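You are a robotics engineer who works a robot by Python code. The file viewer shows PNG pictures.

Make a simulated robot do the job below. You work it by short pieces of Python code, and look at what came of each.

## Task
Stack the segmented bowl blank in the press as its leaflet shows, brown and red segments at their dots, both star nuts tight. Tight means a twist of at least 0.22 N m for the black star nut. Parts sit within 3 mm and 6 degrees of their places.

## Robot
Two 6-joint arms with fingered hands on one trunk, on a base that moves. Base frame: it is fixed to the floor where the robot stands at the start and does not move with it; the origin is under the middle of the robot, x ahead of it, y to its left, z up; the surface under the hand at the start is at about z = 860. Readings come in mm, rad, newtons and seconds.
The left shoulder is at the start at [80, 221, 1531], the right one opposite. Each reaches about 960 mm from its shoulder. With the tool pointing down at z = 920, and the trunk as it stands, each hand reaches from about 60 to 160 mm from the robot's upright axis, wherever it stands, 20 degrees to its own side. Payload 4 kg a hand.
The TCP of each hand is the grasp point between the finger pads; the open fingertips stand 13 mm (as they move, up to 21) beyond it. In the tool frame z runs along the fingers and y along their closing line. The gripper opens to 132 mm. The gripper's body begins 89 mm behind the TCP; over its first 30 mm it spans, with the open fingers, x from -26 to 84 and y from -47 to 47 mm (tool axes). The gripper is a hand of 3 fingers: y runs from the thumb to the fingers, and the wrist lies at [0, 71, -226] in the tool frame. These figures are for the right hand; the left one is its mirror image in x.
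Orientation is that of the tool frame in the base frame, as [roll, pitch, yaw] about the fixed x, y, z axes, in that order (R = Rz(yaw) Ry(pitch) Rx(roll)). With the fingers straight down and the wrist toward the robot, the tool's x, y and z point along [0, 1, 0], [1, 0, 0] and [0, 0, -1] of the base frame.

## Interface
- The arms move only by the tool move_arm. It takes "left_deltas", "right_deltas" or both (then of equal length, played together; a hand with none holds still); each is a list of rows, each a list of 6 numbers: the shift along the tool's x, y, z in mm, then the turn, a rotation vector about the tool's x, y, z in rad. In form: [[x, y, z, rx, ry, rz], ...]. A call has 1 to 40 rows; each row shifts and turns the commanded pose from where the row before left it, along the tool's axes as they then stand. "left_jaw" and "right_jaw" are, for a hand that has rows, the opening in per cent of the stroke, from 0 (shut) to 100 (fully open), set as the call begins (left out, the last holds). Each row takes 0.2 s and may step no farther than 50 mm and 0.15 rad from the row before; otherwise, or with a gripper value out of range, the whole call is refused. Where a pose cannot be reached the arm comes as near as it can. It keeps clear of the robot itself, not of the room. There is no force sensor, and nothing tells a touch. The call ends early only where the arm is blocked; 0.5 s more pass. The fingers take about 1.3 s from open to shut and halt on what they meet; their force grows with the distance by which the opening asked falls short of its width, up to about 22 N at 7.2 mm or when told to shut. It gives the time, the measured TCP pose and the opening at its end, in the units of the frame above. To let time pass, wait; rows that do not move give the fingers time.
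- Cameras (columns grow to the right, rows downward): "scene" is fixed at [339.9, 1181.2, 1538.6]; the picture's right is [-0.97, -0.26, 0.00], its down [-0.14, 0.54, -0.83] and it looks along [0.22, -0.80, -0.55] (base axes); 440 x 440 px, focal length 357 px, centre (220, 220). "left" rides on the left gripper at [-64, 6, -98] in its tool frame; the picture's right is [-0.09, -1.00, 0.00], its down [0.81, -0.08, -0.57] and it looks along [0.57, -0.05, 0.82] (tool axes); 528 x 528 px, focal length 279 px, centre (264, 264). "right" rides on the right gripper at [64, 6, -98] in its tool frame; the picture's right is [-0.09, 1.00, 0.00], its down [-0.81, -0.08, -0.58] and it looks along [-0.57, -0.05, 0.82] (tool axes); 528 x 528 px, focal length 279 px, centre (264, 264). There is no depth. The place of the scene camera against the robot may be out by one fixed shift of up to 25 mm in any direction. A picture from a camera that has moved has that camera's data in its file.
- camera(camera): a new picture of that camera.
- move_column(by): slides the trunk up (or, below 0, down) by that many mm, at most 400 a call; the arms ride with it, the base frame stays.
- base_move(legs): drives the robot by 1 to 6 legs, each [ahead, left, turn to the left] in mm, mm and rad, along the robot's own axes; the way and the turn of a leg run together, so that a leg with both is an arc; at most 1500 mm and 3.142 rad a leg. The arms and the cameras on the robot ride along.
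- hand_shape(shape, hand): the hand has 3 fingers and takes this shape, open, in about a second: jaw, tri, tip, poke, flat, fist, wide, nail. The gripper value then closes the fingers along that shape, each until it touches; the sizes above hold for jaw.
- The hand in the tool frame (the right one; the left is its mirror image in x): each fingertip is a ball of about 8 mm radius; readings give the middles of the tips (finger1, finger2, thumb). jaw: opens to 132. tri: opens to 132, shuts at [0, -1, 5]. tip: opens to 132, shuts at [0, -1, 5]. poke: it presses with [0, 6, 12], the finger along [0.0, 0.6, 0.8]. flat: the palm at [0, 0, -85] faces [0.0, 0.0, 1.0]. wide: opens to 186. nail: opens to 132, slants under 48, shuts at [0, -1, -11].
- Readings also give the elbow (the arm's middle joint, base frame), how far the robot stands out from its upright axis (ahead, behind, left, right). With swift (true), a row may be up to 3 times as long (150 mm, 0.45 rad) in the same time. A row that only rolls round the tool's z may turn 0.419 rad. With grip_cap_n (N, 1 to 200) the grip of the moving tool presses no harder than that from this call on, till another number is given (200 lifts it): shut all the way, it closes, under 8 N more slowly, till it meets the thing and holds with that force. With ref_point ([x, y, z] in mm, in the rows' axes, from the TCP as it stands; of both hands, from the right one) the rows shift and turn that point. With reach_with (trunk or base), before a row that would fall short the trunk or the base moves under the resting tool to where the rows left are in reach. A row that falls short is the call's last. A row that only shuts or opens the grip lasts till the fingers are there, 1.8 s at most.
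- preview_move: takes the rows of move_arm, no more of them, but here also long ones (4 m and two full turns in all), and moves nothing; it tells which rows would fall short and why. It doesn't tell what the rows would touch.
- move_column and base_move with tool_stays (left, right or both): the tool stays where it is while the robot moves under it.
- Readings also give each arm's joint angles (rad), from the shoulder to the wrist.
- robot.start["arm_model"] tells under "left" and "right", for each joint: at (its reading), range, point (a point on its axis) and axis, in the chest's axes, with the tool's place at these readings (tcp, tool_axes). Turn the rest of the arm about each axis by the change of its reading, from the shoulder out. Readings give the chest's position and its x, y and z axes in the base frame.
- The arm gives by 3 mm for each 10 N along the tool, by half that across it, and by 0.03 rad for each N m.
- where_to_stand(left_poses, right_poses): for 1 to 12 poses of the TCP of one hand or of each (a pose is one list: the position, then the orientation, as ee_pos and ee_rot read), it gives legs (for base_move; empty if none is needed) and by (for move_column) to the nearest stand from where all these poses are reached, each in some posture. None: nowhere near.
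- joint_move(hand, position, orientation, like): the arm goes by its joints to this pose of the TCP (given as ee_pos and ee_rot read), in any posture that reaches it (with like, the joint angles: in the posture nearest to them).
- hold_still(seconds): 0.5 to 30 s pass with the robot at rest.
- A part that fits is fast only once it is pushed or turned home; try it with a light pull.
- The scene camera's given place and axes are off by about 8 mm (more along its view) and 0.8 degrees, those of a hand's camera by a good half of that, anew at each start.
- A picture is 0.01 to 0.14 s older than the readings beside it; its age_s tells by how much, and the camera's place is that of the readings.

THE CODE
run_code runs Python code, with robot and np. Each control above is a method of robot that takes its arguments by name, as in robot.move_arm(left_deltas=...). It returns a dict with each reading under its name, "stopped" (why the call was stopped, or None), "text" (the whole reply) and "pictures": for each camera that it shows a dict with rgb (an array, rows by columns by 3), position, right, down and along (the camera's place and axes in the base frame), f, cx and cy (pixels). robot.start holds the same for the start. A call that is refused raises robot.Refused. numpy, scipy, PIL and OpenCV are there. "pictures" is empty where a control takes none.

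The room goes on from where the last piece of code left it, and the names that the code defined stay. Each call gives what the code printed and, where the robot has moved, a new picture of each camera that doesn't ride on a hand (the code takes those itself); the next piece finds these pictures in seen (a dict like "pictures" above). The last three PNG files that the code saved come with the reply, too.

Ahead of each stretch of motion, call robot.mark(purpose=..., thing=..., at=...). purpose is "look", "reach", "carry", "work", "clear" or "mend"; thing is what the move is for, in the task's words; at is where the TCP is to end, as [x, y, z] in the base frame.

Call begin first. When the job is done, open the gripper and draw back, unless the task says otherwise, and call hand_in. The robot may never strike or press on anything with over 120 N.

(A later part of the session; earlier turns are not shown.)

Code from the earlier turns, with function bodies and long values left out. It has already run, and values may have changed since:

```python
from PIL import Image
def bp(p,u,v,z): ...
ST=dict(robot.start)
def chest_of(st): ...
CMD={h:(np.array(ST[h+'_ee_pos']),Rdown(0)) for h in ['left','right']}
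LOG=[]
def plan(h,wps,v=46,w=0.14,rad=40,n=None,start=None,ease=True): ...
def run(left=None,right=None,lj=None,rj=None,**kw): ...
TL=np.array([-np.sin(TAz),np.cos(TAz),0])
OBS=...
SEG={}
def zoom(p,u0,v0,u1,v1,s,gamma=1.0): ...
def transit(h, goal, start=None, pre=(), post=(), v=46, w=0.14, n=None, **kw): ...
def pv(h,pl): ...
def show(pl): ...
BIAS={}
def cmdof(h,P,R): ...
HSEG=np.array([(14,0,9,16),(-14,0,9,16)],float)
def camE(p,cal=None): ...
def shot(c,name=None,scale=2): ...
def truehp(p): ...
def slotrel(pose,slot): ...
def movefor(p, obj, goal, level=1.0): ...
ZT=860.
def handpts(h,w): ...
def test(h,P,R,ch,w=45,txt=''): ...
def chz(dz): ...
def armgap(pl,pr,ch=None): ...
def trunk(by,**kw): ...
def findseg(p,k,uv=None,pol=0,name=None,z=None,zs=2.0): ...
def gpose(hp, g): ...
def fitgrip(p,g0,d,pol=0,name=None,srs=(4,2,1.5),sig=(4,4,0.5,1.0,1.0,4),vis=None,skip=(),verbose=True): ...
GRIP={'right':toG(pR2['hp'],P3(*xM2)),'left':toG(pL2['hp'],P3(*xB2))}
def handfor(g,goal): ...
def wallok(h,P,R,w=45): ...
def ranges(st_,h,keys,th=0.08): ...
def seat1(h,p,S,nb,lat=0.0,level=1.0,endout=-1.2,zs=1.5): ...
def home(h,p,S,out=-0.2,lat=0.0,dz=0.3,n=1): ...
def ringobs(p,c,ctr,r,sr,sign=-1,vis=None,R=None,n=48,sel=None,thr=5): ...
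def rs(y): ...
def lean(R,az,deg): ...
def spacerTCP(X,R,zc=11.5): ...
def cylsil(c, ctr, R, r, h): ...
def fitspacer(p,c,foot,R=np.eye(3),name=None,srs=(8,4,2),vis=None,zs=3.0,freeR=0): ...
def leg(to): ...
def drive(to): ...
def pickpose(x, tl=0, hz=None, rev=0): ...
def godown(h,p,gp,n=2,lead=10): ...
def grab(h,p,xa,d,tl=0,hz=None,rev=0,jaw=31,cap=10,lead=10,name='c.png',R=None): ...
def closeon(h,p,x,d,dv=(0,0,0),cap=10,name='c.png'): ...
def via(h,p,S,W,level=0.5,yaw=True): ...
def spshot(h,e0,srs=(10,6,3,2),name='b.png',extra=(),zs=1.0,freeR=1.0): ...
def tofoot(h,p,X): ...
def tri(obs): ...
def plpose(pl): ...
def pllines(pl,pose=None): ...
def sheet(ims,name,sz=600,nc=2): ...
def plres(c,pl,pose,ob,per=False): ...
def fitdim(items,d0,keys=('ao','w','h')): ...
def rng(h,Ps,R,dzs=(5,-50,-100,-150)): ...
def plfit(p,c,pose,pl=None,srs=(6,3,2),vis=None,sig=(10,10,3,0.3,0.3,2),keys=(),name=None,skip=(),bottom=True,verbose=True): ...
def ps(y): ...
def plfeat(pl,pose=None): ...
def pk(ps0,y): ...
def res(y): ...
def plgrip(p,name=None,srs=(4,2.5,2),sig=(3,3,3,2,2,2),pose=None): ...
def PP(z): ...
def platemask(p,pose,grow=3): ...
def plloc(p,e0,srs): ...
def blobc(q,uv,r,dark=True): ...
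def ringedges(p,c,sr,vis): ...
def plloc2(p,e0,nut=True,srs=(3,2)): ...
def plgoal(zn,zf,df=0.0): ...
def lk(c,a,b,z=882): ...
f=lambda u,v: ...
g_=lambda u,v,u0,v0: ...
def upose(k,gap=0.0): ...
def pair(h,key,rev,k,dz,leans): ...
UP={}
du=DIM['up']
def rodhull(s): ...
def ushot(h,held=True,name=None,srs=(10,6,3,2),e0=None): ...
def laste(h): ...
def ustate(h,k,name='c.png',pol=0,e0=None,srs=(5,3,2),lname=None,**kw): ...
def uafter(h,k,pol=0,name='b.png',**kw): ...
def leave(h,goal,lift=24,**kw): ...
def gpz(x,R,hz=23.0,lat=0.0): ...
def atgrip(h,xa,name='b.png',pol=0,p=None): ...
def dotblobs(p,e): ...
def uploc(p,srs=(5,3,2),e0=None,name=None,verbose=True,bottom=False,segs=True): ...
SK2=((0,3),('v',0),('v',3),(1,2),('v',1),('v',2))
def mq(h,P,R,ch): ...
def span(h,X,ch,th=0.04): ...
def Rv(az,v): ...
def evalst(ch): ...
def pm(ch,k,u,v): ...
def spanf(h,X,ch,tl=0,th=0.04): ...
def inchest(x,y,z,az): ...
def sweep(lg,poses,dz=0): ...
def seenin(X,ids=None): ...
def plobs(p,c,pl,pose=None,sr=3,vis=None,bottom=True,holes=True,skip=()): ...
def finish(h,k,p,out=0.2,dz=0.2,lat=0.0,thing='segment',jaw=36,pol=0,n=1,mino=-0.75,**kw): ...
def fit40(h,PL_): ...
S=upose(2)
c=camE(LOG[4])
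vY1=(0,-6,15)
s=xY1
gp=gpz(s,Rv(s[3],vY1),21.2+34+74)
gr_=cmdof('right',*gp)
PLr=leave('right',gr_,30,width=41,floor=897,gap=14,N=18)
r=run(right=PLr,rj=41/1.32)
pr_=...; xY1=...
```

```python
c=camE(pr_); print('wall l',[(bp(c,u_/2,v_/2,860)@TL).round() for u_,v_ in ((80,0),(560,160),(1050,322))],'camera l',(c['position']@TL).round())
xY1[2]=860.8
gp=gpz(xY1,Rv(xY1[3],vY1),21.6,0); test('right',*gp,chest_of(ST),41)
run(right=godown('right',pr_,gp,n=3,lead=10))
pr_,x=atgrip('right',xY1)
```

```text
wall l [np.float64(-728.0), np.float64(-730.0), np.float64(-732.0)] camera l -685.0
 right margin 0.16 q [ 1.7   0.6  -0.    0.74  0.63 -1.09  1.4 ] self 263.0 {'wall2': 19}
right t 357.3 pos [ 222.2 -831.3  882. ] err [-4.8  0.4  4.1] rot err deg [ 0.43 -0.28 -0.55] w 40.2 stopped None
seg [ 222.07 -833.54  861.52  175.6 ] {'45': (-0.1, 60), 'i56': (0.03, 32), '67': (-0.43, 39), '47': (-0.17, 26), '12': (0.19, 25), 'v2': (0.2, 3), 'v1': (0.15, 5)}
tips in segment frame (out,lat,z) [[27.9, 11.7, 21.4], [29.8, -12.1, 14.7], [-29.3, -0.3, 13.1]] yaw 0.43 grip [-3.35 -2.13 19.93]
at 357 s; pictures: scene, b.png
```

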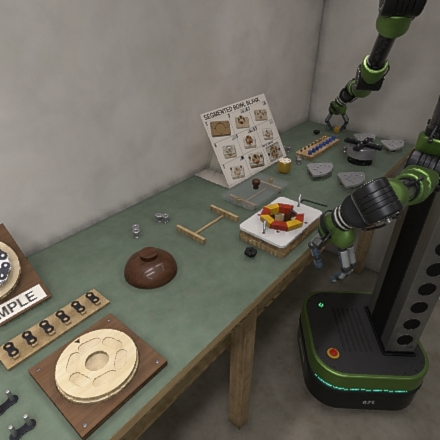

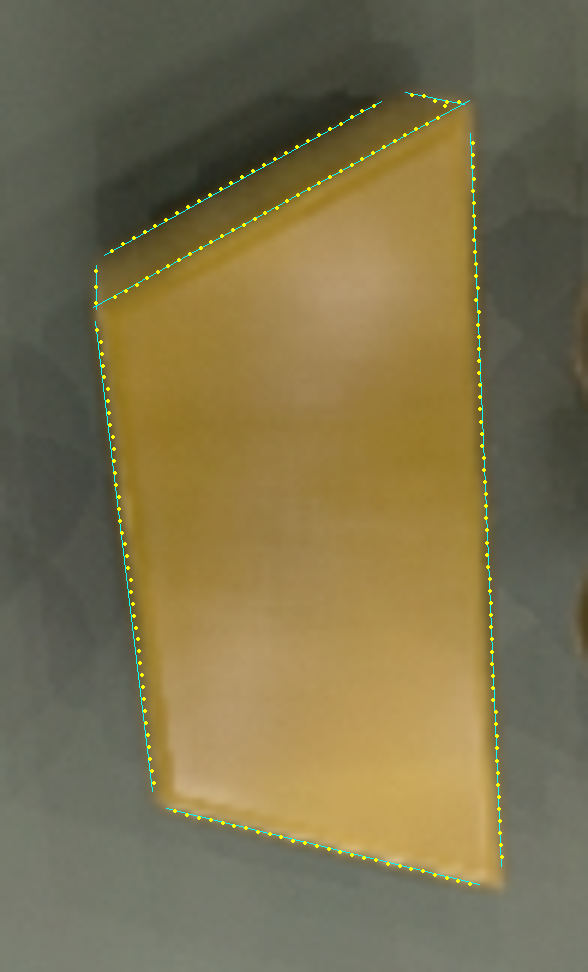

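```python
pr_=closeon('right',pr_,x,du,dv=(0,0,1.2)); print(ST['right_gripper_width'])
GRIP['right']=fitgrip(pr_,GRIP['right'],du,sig=(4,4,1,1.5,1.5,4),name='c.png'); print(GRIP['right'][0].round(2))
T=np.array(ST['right_fingertips']); print(((T-GRIP['right'][0])@GRIP['right'][1]).round(1))
U=upose(5); g=handfor(GRIP['right'],(U[0]+U[1]@[7,0,38],U[1])); BIAS['right']=(np.array([-2.,2,-2]),np.eye(3)); gr_=cmdof('right',*g); c0=CMD['right']; ch=chest_of(ST)
test('right',*gr_,ch,24); test('right',*handfor(GRIP['right'],U),ch,24); test('right',*handfor(GRIP['right'],(U[0]+U[1]@[9,0,11],U[1])),ch,36)
PLr=transit('right',gr_,pre=[(c0[0]+[0,0,18],c0[1])],width=24,extra=HSEG,floor=880,up1=3,gap=14,N=18)
show(PLr); pv('right',PLr); print(len(PLr),armgap([CMD['left']],PLr).min())
```

```text
right t 357.7 pos [ 222.7 -832.   881.5] err [-4.3 -0.3  2.4] rot err deg [ 0.43 -0.28 -0.55] w 40.2 stopped None
right t 359.0 pos [ 222.8 -831.8  881.2] err [-4.2 -0.1  2.1] rot err deg [ 0.43 -0.28 -0.55] w 20.8 stopped None
grip change [-1.6  -0.06  0.9  -0.31  0.02 -0.84] {'45': (-0.01, 57), 'i56': (0.29, 32), '67': (-0.22, 39), '47': (-0.13, 26), '12': (0.01, 25), 'v2': (0.11, 3), 'v1': (0.01, 4)}
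[-3.54 -3.76 20.02]
20.8
grip change [-0.04  0.04  0.05 -0.39  0.37 -0.09] {'45': (-0.07, 57), 'i56': (0.08, 32), '67': (-0.2, 39), '47': (-0.08, 26), '12': (0.02, 25), 'v2': (0.03, 3), 'v1': (-0.12, 4)}
[-3.6  -3.9  19.94]
[[ 19.1  11.3  20.4]
 [ 20.  -11.9  13.6]
 [-17.   -1.1  14.7]]
 right margin 0.22 q [-1.    0.07  0.    1.72 -0.46 -1.35 -2.79] self 85.0 {'rod2': 19, 'ring': 18}
 right margin 0.25 q [-0.99  0.08  0.    1.61 -0.47 -1.25 -2.75] self 87.0 {'rod2': 16, 'press': 24, 'ring': -18, 'plate': 1}
 right margin 0.24 q [-1.    0.06  0.    1.67 -0.47 -1.29 -2.76] self 84.0 {'rod2': 15, 'ring': -8, 'plate': 11}
right clear {'wall2': 21, 'rod2': 14, 'glue': 14, 'ring': 3, 'plate': 22, 'board': 23, 'floor': -11} margin 0.08 self 8.0 tilt 32.0 zmax 1001.0 len 1087.0 1005.0
[ 228. -831.  899.] az 177 tilt 16
[ 236. -823.  919.] az -176 tilt 18
[ 243. -812.  934.] az -168 tilt 19
[ 249. -800.  945.] az -161 tilt 21
[ 256. -787.  952.] az -153 tilt 22
[ 263. -774.  956.] az -146 tilt 24
[ 271. -760.  958.] az -138 tilt 25
[ 278. -745.  959.] az -130 tilt 26
[ 285. -729.  958.] az -122 tilt 28
[ 292. -713.  957.] az -114 tilt 29
[ 299. -697.  955.] az -106 tilt 30
[ 305. -680.  953.] az -98 tilt 31
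[ 312. -663.  951.] az -90 tilt 31
[ 319. -645.  949.] az -81 tilt 32
[ 325. -627.  947.] az -72 tilt 32
[ 331. -608.  945.] az -63 tilt 32
[ 337. -589.  945.] az -54 tilt 32
[ 343. -570.  944.] az -46 tilt 32
[ 349. -550.  945.] az -37 tilt 31
[ 355. -530.  946.] az -28 tilt 30
[ 360. -510.  947.] az -20 tilt 29
[ 366. -490.  949.] az -12 tilt 28
[ 371. -469.  952.] az -4 tilt 26
[ 376. -448.  954.] az 4 tilt 25
[ 380. -426.  957.] az 12 tilt 23
[ 385. -405.  960.] az 20 tilt 21
[ 389. -383.  963.] az 27 tilt 20
[ 392. -361.  966.] az 35 tilt 18
[ 396. -339.  970.] az 42 tilt 16
[ 399. -316.  973.] az 50 tilt 15
[ 400. -293.  976.] az 58 tilt 13
[ 402. -270.  979.] az 65 tilt 11
[ 402. -246.  981.] az 73 tilt 10
[ 402. -222.  984.] az 81 tilt 9
[ 402. -197.  986.] az 88 tilt 7
[ 401. -172.  988.] az 96 tilt 6
[ 400. -147.  991.] az 104 tilt 5
[ 398. -122.  993.] az 111 tilt 4
[397. -97. 995.] az 119 tilt 3
[394. -71. 996.] az 127 tilt 3
[392. -45. 998.] az 134 tilt 3
[388. -20. 999.] az 142 tilt 4
[ 385.    6. 1000.] az 150 tilt 5
[ 381.   31. 1001.] az 158 tilt 6
[ 377.   55. 1001.] az 166 tilt 7
[ 373.   79. 1001.] az 173 tilt 8
[368. 101. 998.] az -179 tilt 10
[363. 122. 994.] az -171 tilt 11
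[358. 140. 989.] az -164 tilt 12
[352. 154. 981.] az -156 tilt 13
[348. 163. 972.] az -148 tilt 15
[344. 166. 961.] az -141 tilt 16
[343. 165. 956.] az -137 tilt 17
every row is in reach
53 114.0
at 359 s; pictures: scene, c.png
```

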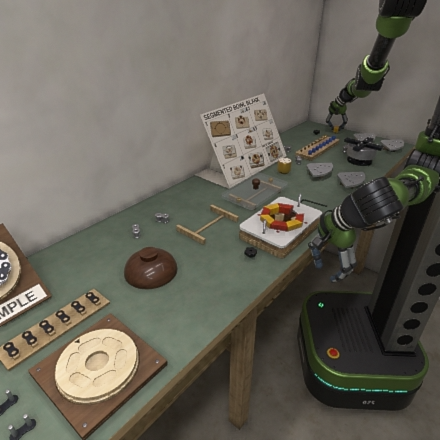

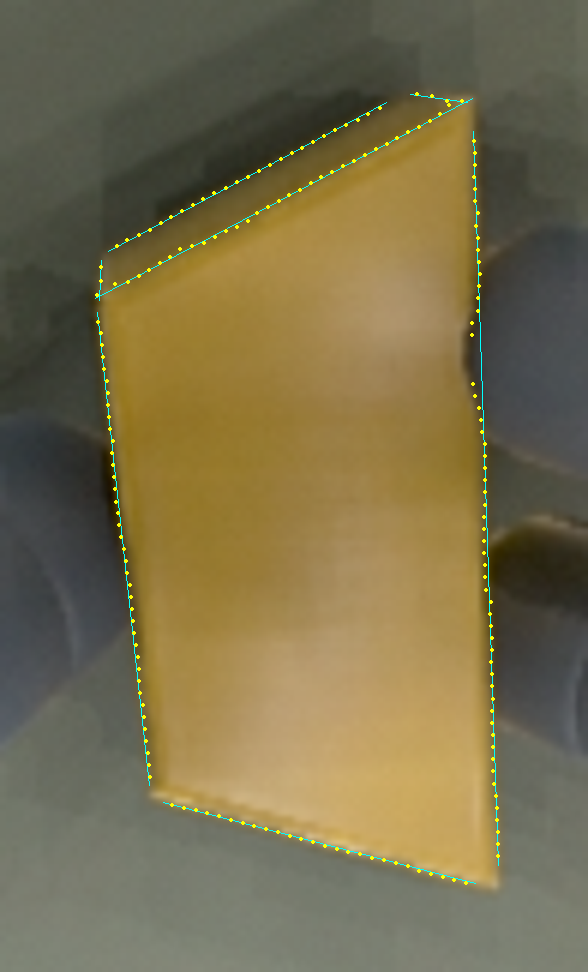

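```python
robot.mark(purpose='carry',thing='yellow segment',at=[float(x_) for x_ in handfor(GRIP['right'],U)[0]])
run(right=PLr)
pr_=ushot('right',True,'a.png',e0=np.array([0,0,-1,0,0,0.])); GRIP['right']=fitgrip(pr_,GRIP['right'],du,name='c.png',sig=(4,4,0.5,1,1,4),srs=(3,1.5))
print(slotrel(gpose(truehp(pr_),GRIP['right']),upose(5)))
```

```text
right t 371.5 pos [344.4 164.6 960.9] err [ 1.6 -0.6  4.8] rot err deg [ 0.27 -0.26 -0.62] w 21.5 stopped None
locate 184 [-1.85  0.16 -1.09 -0.   -0.02 -0.03] dots [3] [-0.1 -0.1] {'t0': (0.02, 52), 't1': (-0.05, 15), 't2': (0.07, 23), 't3': (-0.01, 41), 'd3': (-0.16, 21)}
grip change [-0.2  -0.03 -0.29 -0.47 -0.26 -0.36] {'45': (-0.07, 53), 'i56': (0.05, 32), '67': (-0.0, 39), '47': (0.49, 26), '12': (-0.05, 25), 'v2': (0.13, 3), 'v1': (-0.71, 3)}
[ 5.92 -2.06 39.75 -0.43  0.18 -1.1 ]
at 372 s; pictures: scene, a.png, c.png
```

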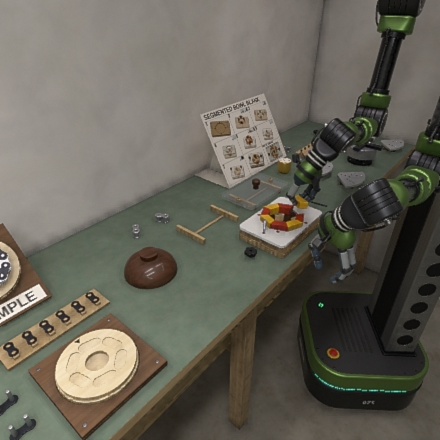

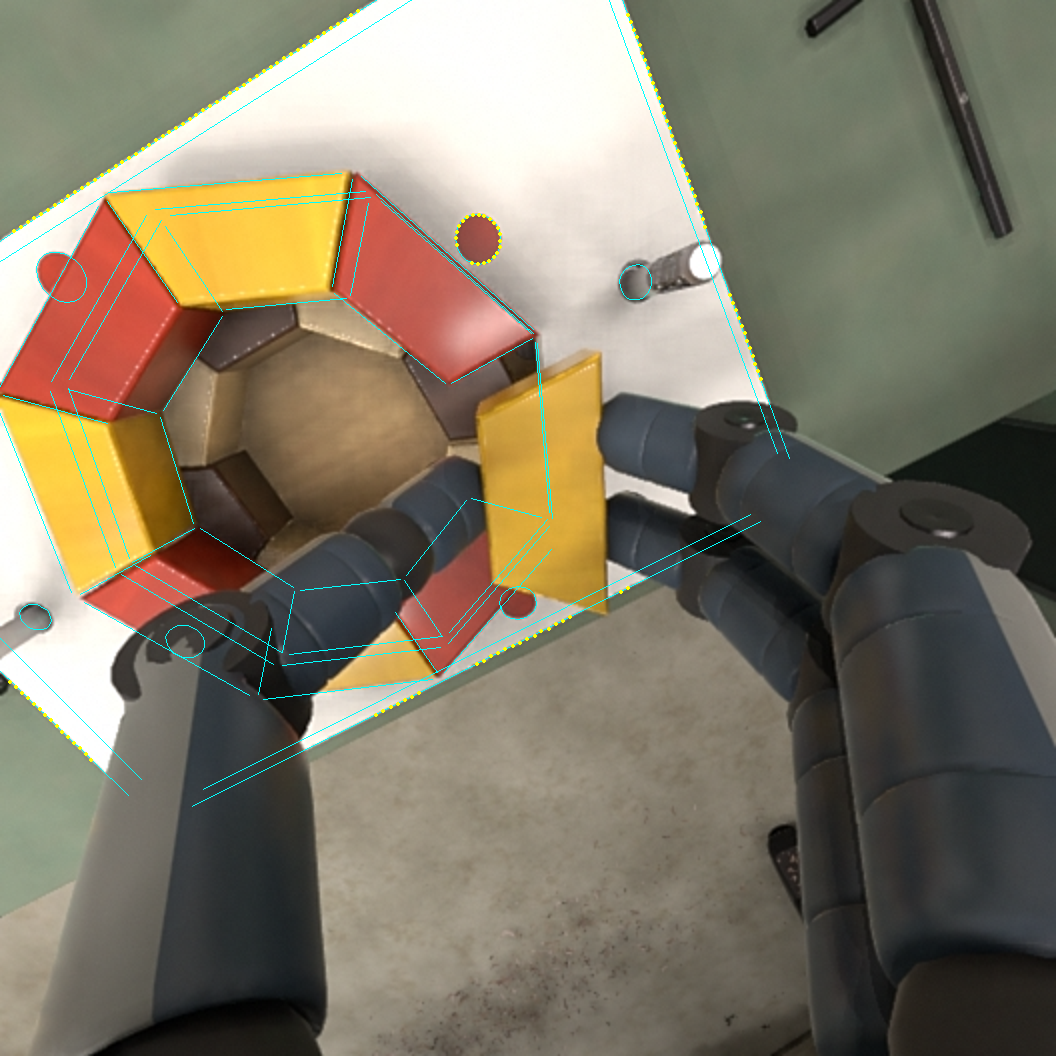

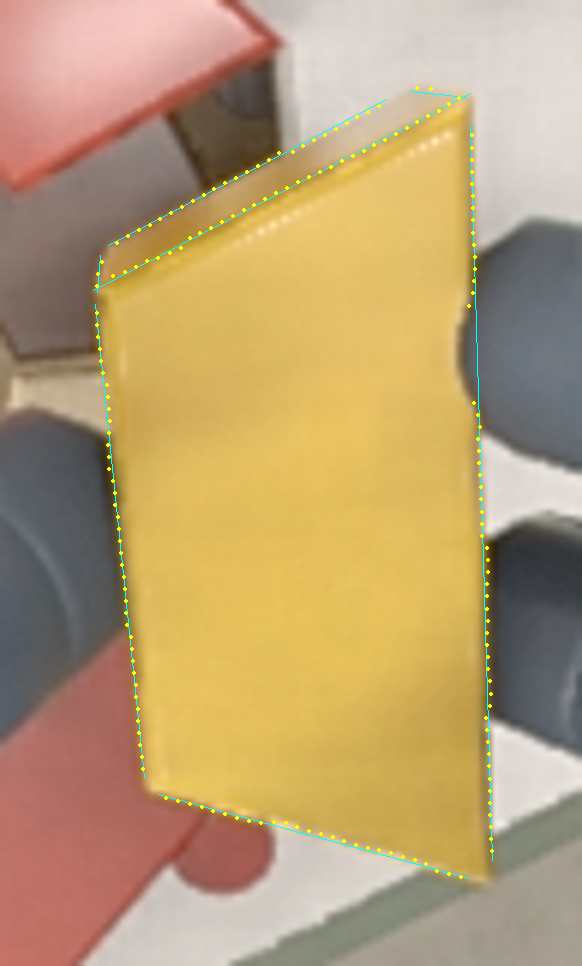

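```python
S=upose(5); Lr=via('right',pr_,S,[((9,0.3,31),1),((8,0.3,12),2)],level=0.5)
run(right=Lr); pr_=ustate('right',5,name='c.png',lname='a.png',sig=(4,4,0.5,0.5,0.5,4),srs=(3,2))
```

```text
right t 372.7 pos [345.2 161.6 934.9] err [ 2.4 -0.5  6.6] rot err deg [-0.06 -0.12 -0.36] w 21.5 stopped None
locate 185 [-0.4   0.17  0.11 -0.03 -0.01 -0.07] dots [3] [ 0.1 -0.1] {'t0': (0.0, 30), 't1': (0.02, 6), 't2': (-0.02, 31), 't3': (0.03, 41), 'd3': (-0.12, 22)}
grip change [-0.01 -0.02  0.05 -0.09 -0.04 -0.03] {'45': (0.01, 53), 'i56': (0.07, 32), '67': (0.02, 39), '47': (-0.05, 26), '12': (-0.14, 25), 'v2': (-0.41, 3), 'v1': (-0.8, 3)}
  in slot 5 out,lat,z,tilts,yaw [ 8.46 -0.06 12.74 -0.32 -0.35  0.2 ]
at 373 s; pictures: scene, a.png, c.png
```

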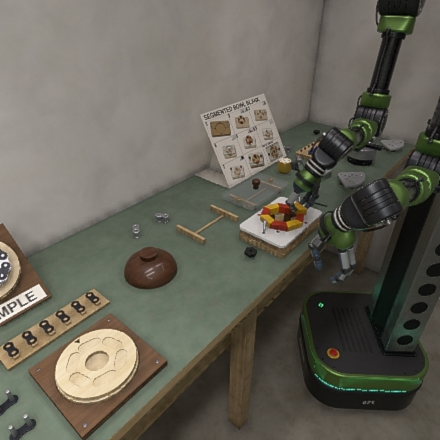

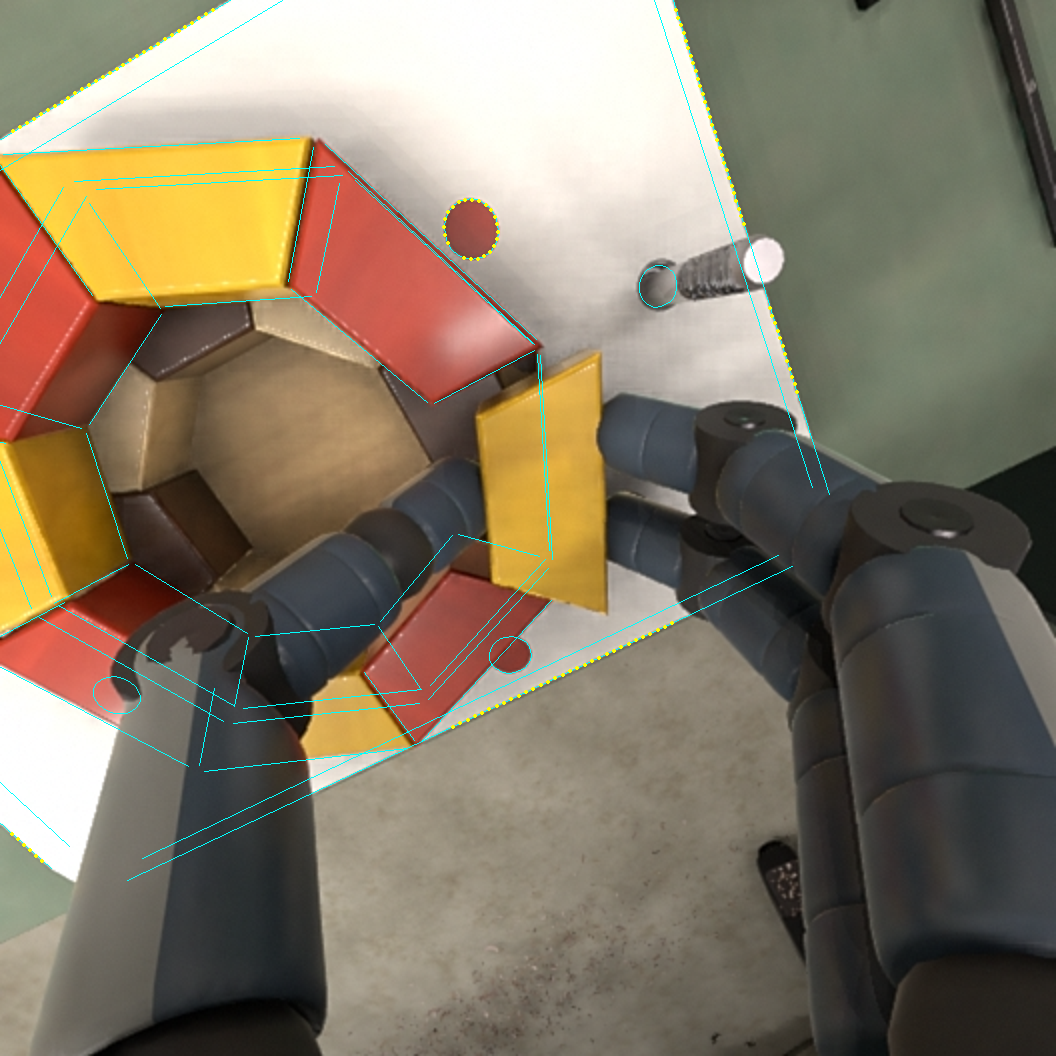

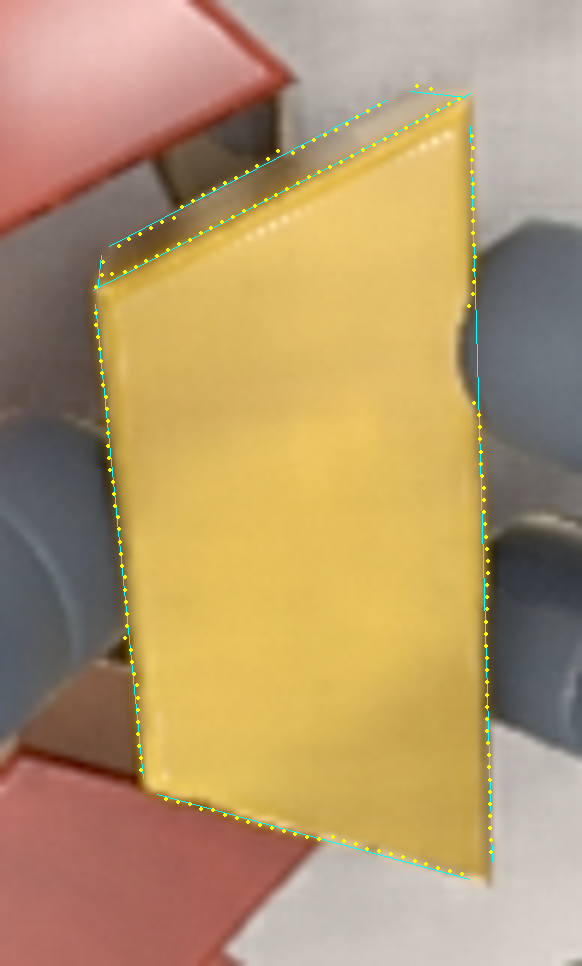

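```python
run(right=home('right',pr_,S,out=-0.9,lat=0.3,dz=9.5,n=2)); pr_=ustate('right',5,name='c.png',lname='a.png',skip=SK2,sig=(4,4,0.3,0.3,0.3,4),srs=(3,2))
```

```text
right t 373.4 pos [352.3 168.3 931.3] err [2.4 0.1 6.2] rot err deg [-0.02 -0.07 -0.36] w 21.5 stopped None
locate 186 [-1.36  0.25 -0.61 -0.02 -0.03  0.  ] dots [] [] {'t0': (0.01, 34), 't1': (0.0, 7), 't2': (-0.01, 29), 't3': (0.01, 42), 'd3': (-0.11, 20)}
grip change [-0.01  0.02  0.16 -0.05 -0.02  0.06] {'45': (0.01, 53), 'i56': (0.09, 32), '67': (0.0, 39), '47': (-0.15, 26)}
  in slot 5 out,lat,z,tilts,yaw [-1.54  0.27  9.54 -0.47 -0.38  0.25]
at 373 s; pictures: scene, a.png, c.png
```

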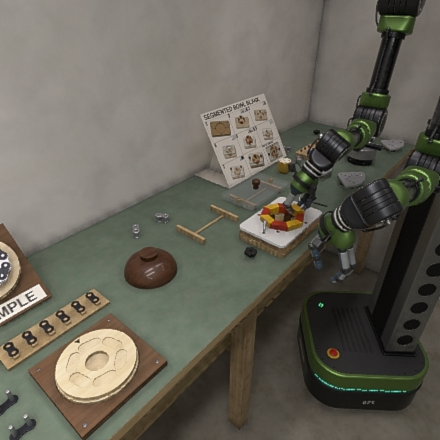

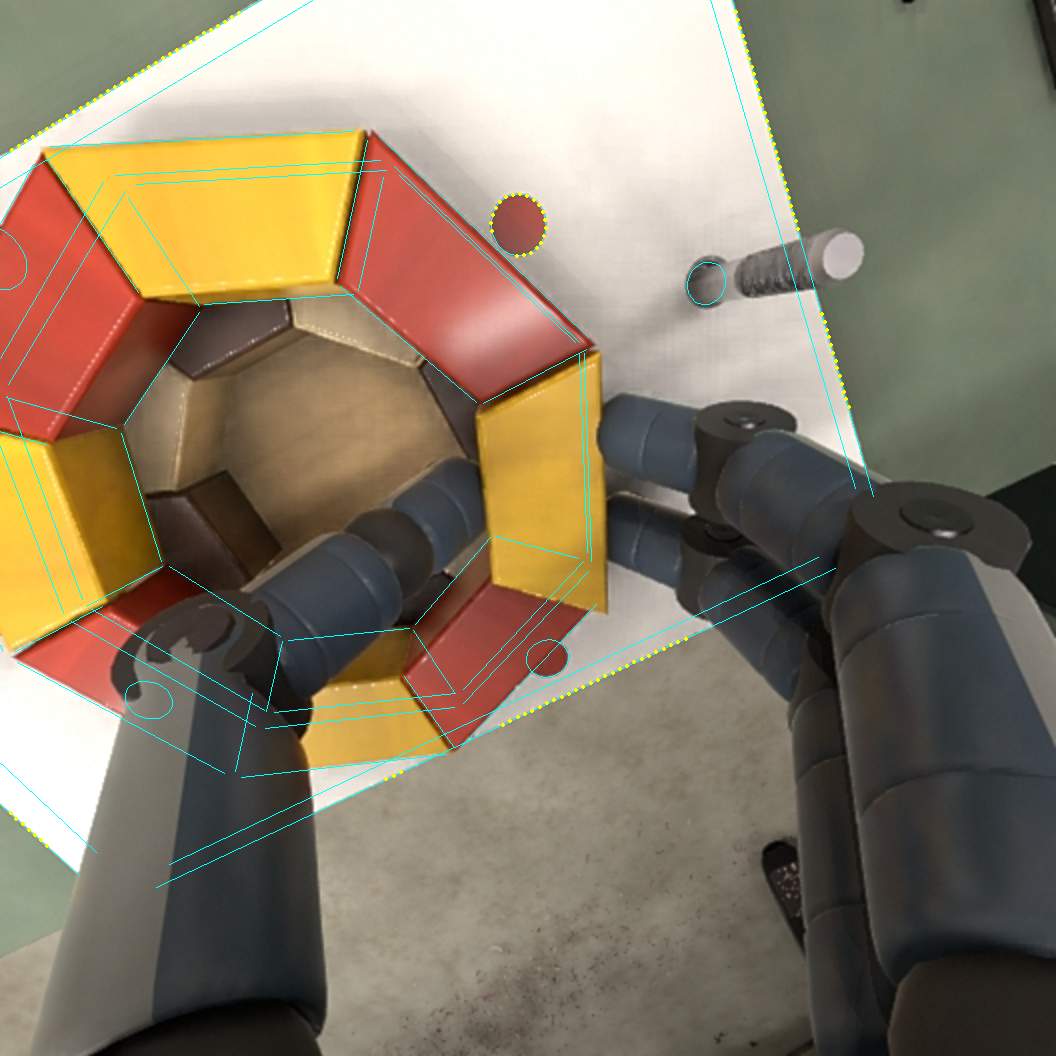

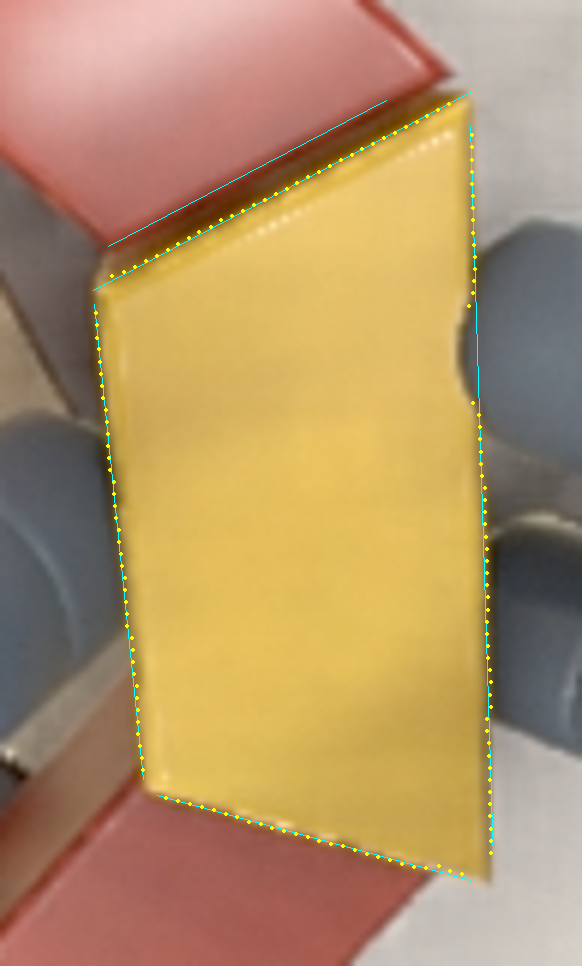

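```python
run(right=home('right',pr_,S,out=-0.9,lat=0.3,dz=1.2,n=2)); pr_=ustate('right',5,name='c.png',lname='a.png',skip=SK2,sig=(4,4,0.3,0.3,0.3,4),srs=(3,2))
```

```text
right t 374.2 pos [352.7 166.6 923.7] err [ 3.2 -1.1  7. ] rot err deg [-0.06 -0.12 -0.42] w 22.0 stopped None
locate 187 [-1.08 -0.41 -0.26 -0.1  -0.06 -0.12] dots [3] [-0.1 -0. ] {'t0': (0.03, 29), 't1': (0.02, 5), 't2': (-0.02, 29), 't3': (0.01, 42), 'd3': (-0.12, 18)}
grip change [-0.3  -0.2   0.2  -0.02 -0.03 -0.08] {'45': (0.06, 55), 'i56': (0.48, 32), '67': (0.03, 39), '47': (-0.05, 26)}
  in slot 5 out,lat,z,tilts,yaw [-1.23  0.97  4.1  -0.43 -0.35  0.16]
at 374 s; pictures: scene, a.png, c.png
```

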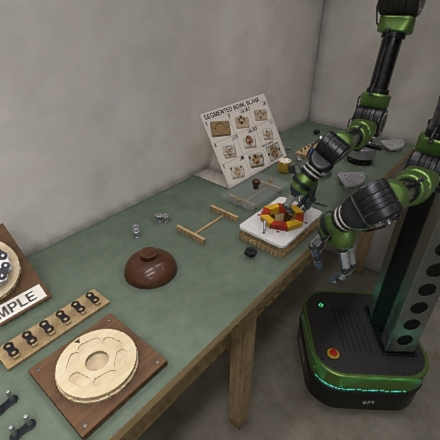

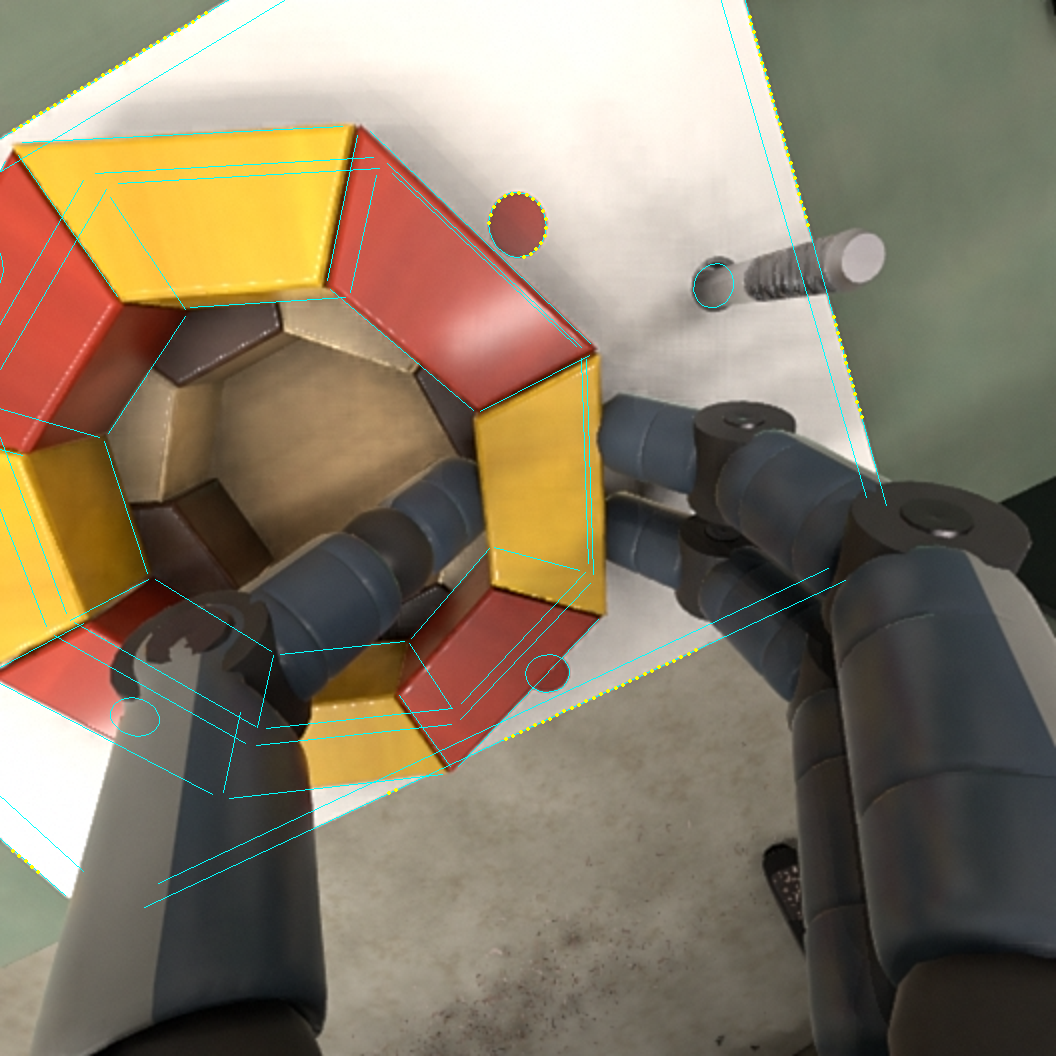

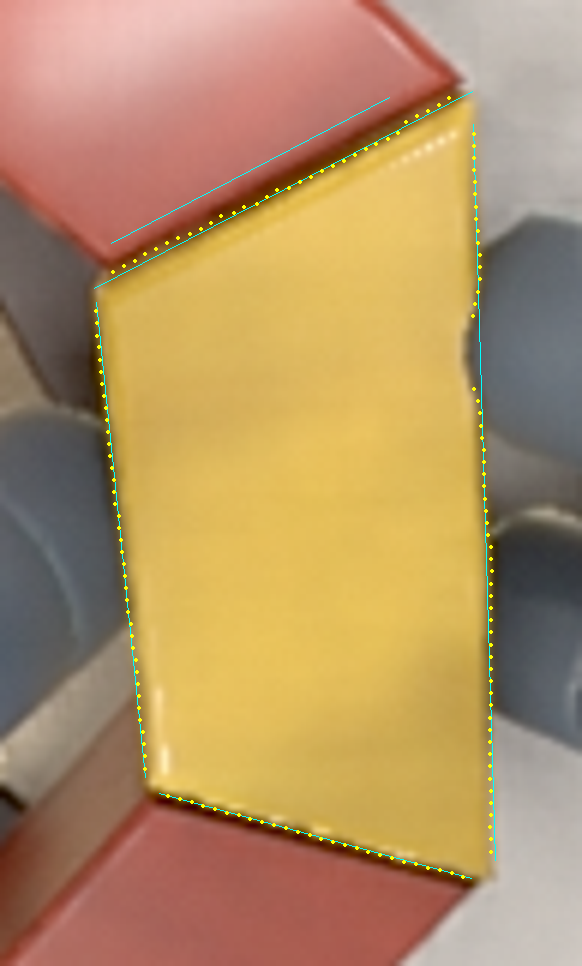

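```python
run(right=home('right',pr_,S,out=-0.9,lat=0.5,dz=1.4)); pr_=ustate('right',5,name='c.png',skip=SK2,sig=(4,4,0.3,0.3,0.3,4),srs=(3,2))
```

```text
right t 374.7 pos [351.9 166.1 921.4] err [ 3.  -1.7  7.4] rot err deg [ 0.01 -0.19 -0.44] w 21.3 stopped None
locate 188 [-1.81  0.74 -0.41 -0.03  0.01 -0.14] dots [3] [-0.1 -0.1] {'t0': (-0.0, 25), 't1': (-0.0, 4), 't2': (-0.03, 26), 't3': (0.01, 43), 'd3': (-0.13, 20)}
grip change [ 0.06  0.15  0.04  0.13  0.01 -0.03] {'45': (0.11, 60), 'i56': (-1.13, 12), '67': (0.37, 39), '47': (0.08, 26)}
  in slot 5 out,lat,z,tilts,yaw [-1.2   0.23  1.83 -0.29 -0.35  0.12]
at 375 s; pictures: scene, c.png
```

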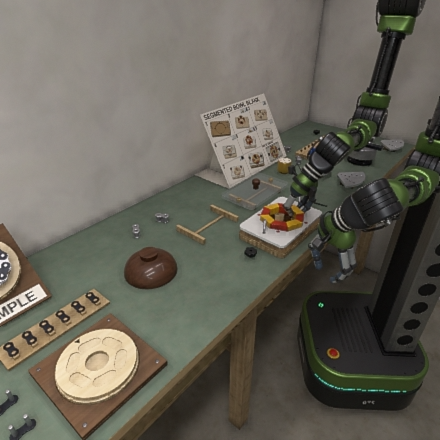

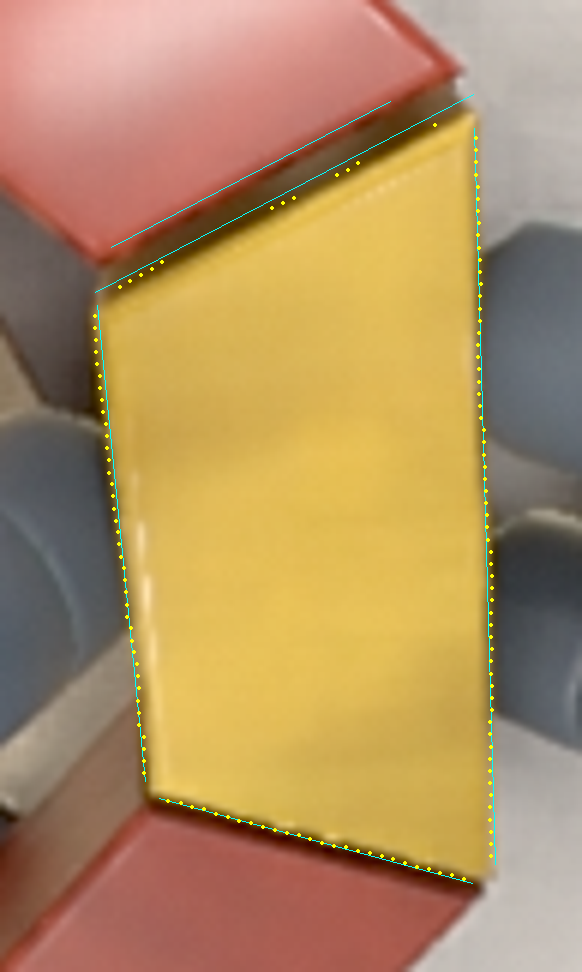

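```python
sheet([zoom(LOG[i],225,155,325,325,6,0.9) for i in (186,187,188)],'a.png',1020,3); Image.open('a.png').crop((0,0,3060,1020)).resize((1836,612)).save('a.png')
ims=[zoom(LOG[i],230,160,320,230,9,0.9) for i in (187,188)]+[zoom(LOG[i],230,270,320,340,9,0.9) for i in (187,188)]
im=Image.new('RGB',(1620,1260)); [im.paste(x_,(810*(j%2),630*(j//2))) for j,x_ in enumerate(ims)]; im.save('b.png')
g_t=fitgrip(pr_,GRIP['right'],du,sig=(4,4,3,6,6,4),skip=((0,3),('v',0),('v',3),(1,2),('v',1),('v',2)),srs=(4,3,1.5),name='c.png'); print(slotrel(gpose(truehp(pr_),g_t),S))
```

```text
grip change [ 0.12 -0.21  0.35  4.84 -2.2   0.7 ] {'45': (0.02, 59), 'i56': (-0.01, 33), '67': (0.02, 38), '47': (-0.0, 26)}
[-0.45  1.45  2.26  4.54 -2.55  0.84]
at 375 s; pictures: a.png, b.png, c.png
```

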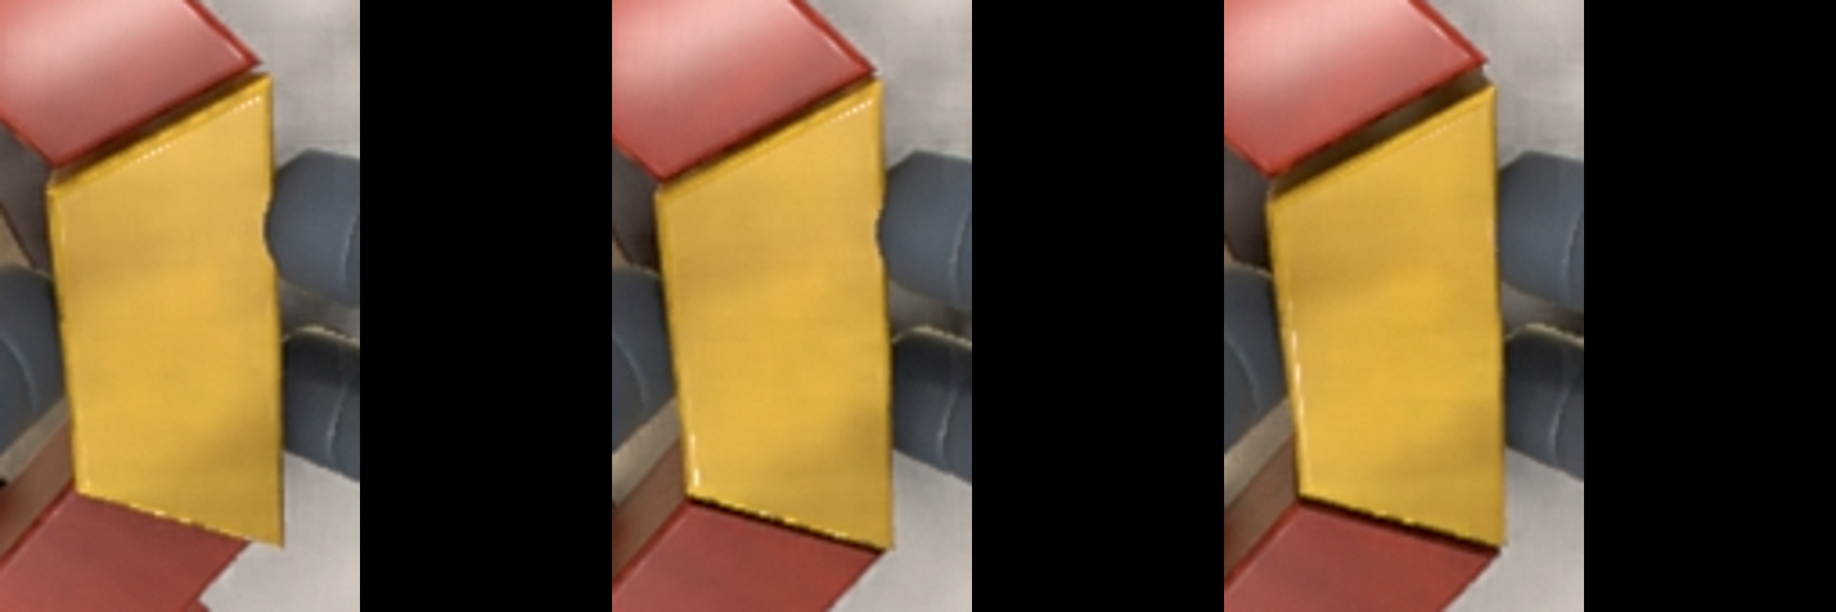

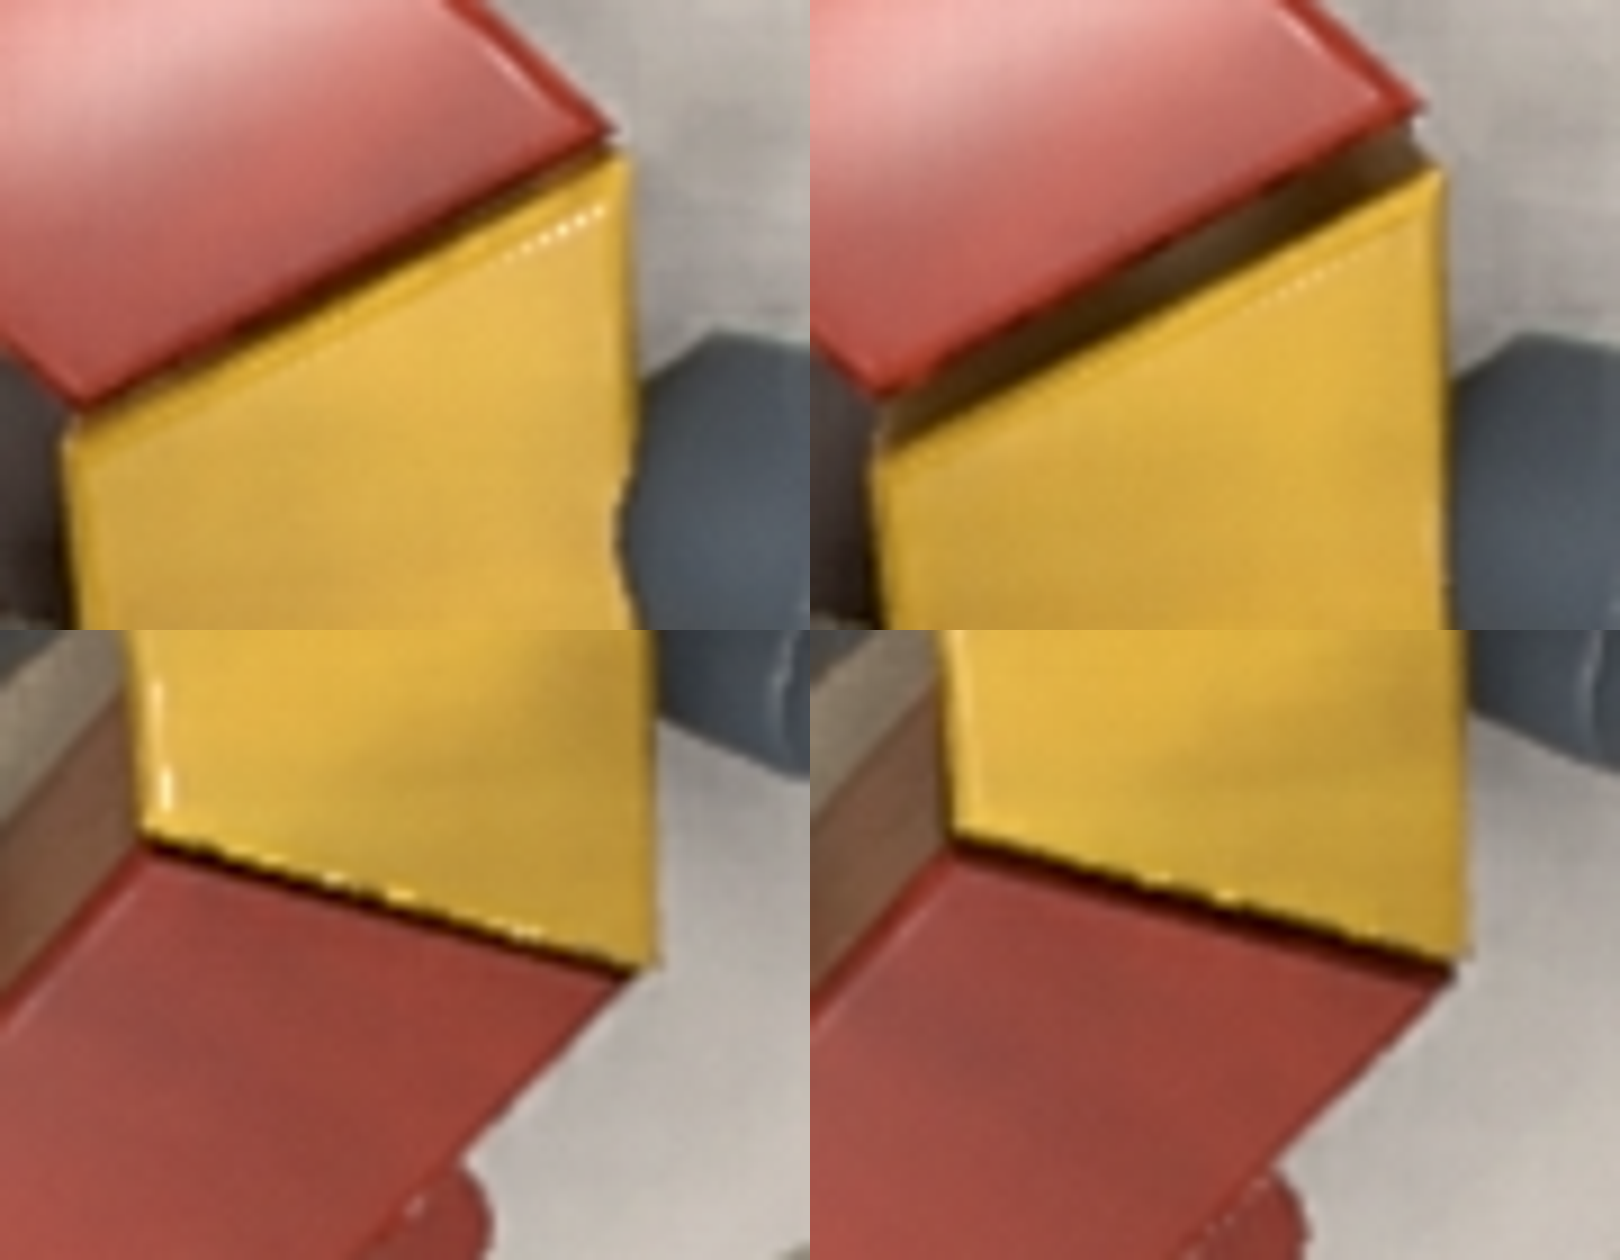

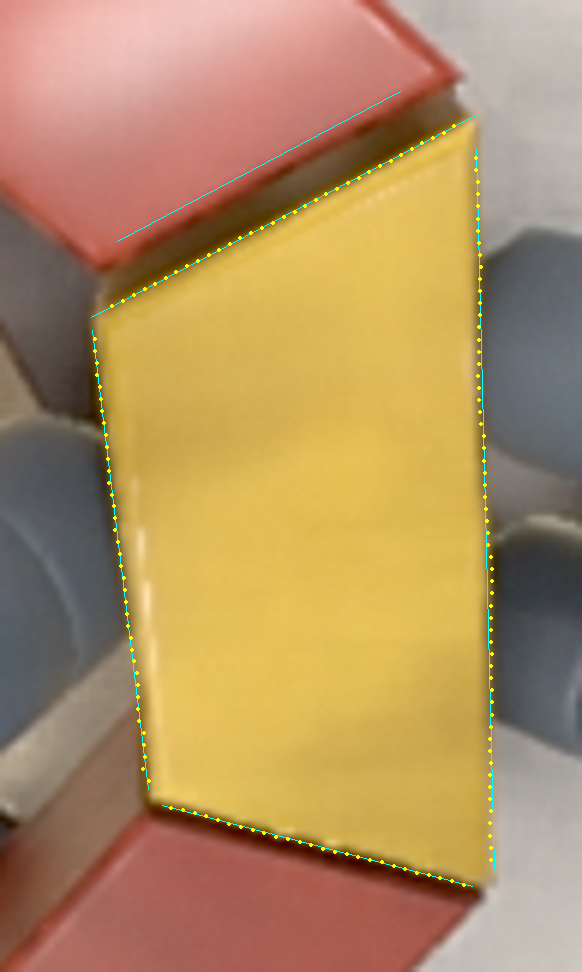

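```python
GRIP['right']=g_t; robot.mark(purpose='mend',thing='yellow segment',at=[float(x_) for x_ in handfor(GRIP['right'],S)[0]])
cur=gpose(truehp(pr_),g_t); G_=movefor(pr_,cur,(S[0]+S[1]@[-1.5,-0.3,6.3],S[1]),level=0.85); c0=CMD['right']
test('right',*G_,chest_of(ST),24)
run(right=plan('right',[G_],n=2,ease=False)); pr_=ustate('right',5,name='c.png',skip=SK2,sig=(4,4,1,2,2,4),srs=(3,2))
```

```text
right margin 0.26 q [-0.96  0.03  0.    1.67 -0.42 -1.2  -2.75] self 83.0 {'rod2': 16, 'press': 22, 'ring': -20, 'plate': -1}
right t 375.7 pos [352.5 166.9 923.9] err [ 3.6 -1.5  5.7] rot err deg [-0.01 -0.13 -0.26] w 21.2 stopped None
locate 189 [-1.18  0.64  0.29 -0.09  0.06 -0.16] dots [3] [0. 0.] {'t0': (0.0, 24), 't1': (0.01, 9), 't2': (-0.03, 25), 't3': (0.01, 42), 'd3': (-0.05, 24)}
grip change [ 0.13  0.27 -0.27 -1.72  0.08 -0.14] {'45': (-0.01, 60), 'i56': (0.12, 32), '67': (-0.09, 38), '47': (-0.04, 26)}
  in slot 5 out,lat,z,tilts,yaw [-1.93  0.62  3.26 -0.91 -0.36  0.  ]
at 376 s; pictures: scene, c.png
```

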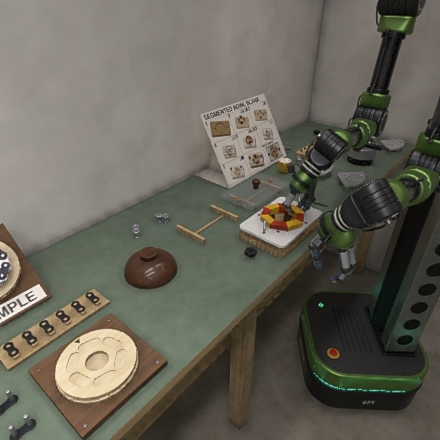

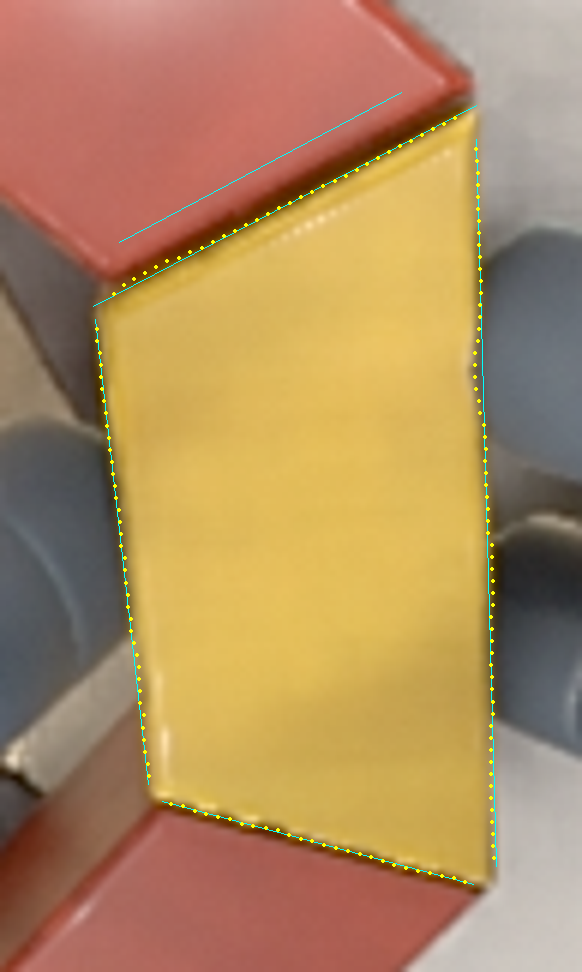

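```python
robot.mark(purpose='carry',thing='yellow segment',at=[float(x_) for x_ in handfor(GRIP['right'],S)[0]])
run(right=home('right',pr_,S,out=-1.6,lat=0.2,dz=0.5)); pr_=ustate('right',5,name='c.png',skip=SK2,sig=(4,4,1,2,2,4),srs=(3,2))
```

```text
right t 376.2 pos [352.8 167.2 922.2] err [ 4.5 -1.3  6.8] rot err deg [ 0.07 -0.21 -0.23] w 21.2 stopped None
locate 190 [-1.52  0.42 -0.13  0.32  0.75  0.18] dots [3] [ 0.  -0.8] {'t0': (0.07, 19), 't1': (0.03, 8), 't2': (-0.11, 23), 't3': (0.03, 42), 'd3': (0.06, 24)}
grip change [-0.02 -0.15 -0.08 -0.13  0.07 -0.05] {'45': (0.02, 60), 'i56': (0.03, 32), '67': (-0.05, 38), '47': (-0.06, 26)}
  in slot 5 out,lat,z,tilts,yaw [-1.09 -0.43  1.26 -1.85 -0.33  0.25]
at 376 s; pictures: scene, c.png
```

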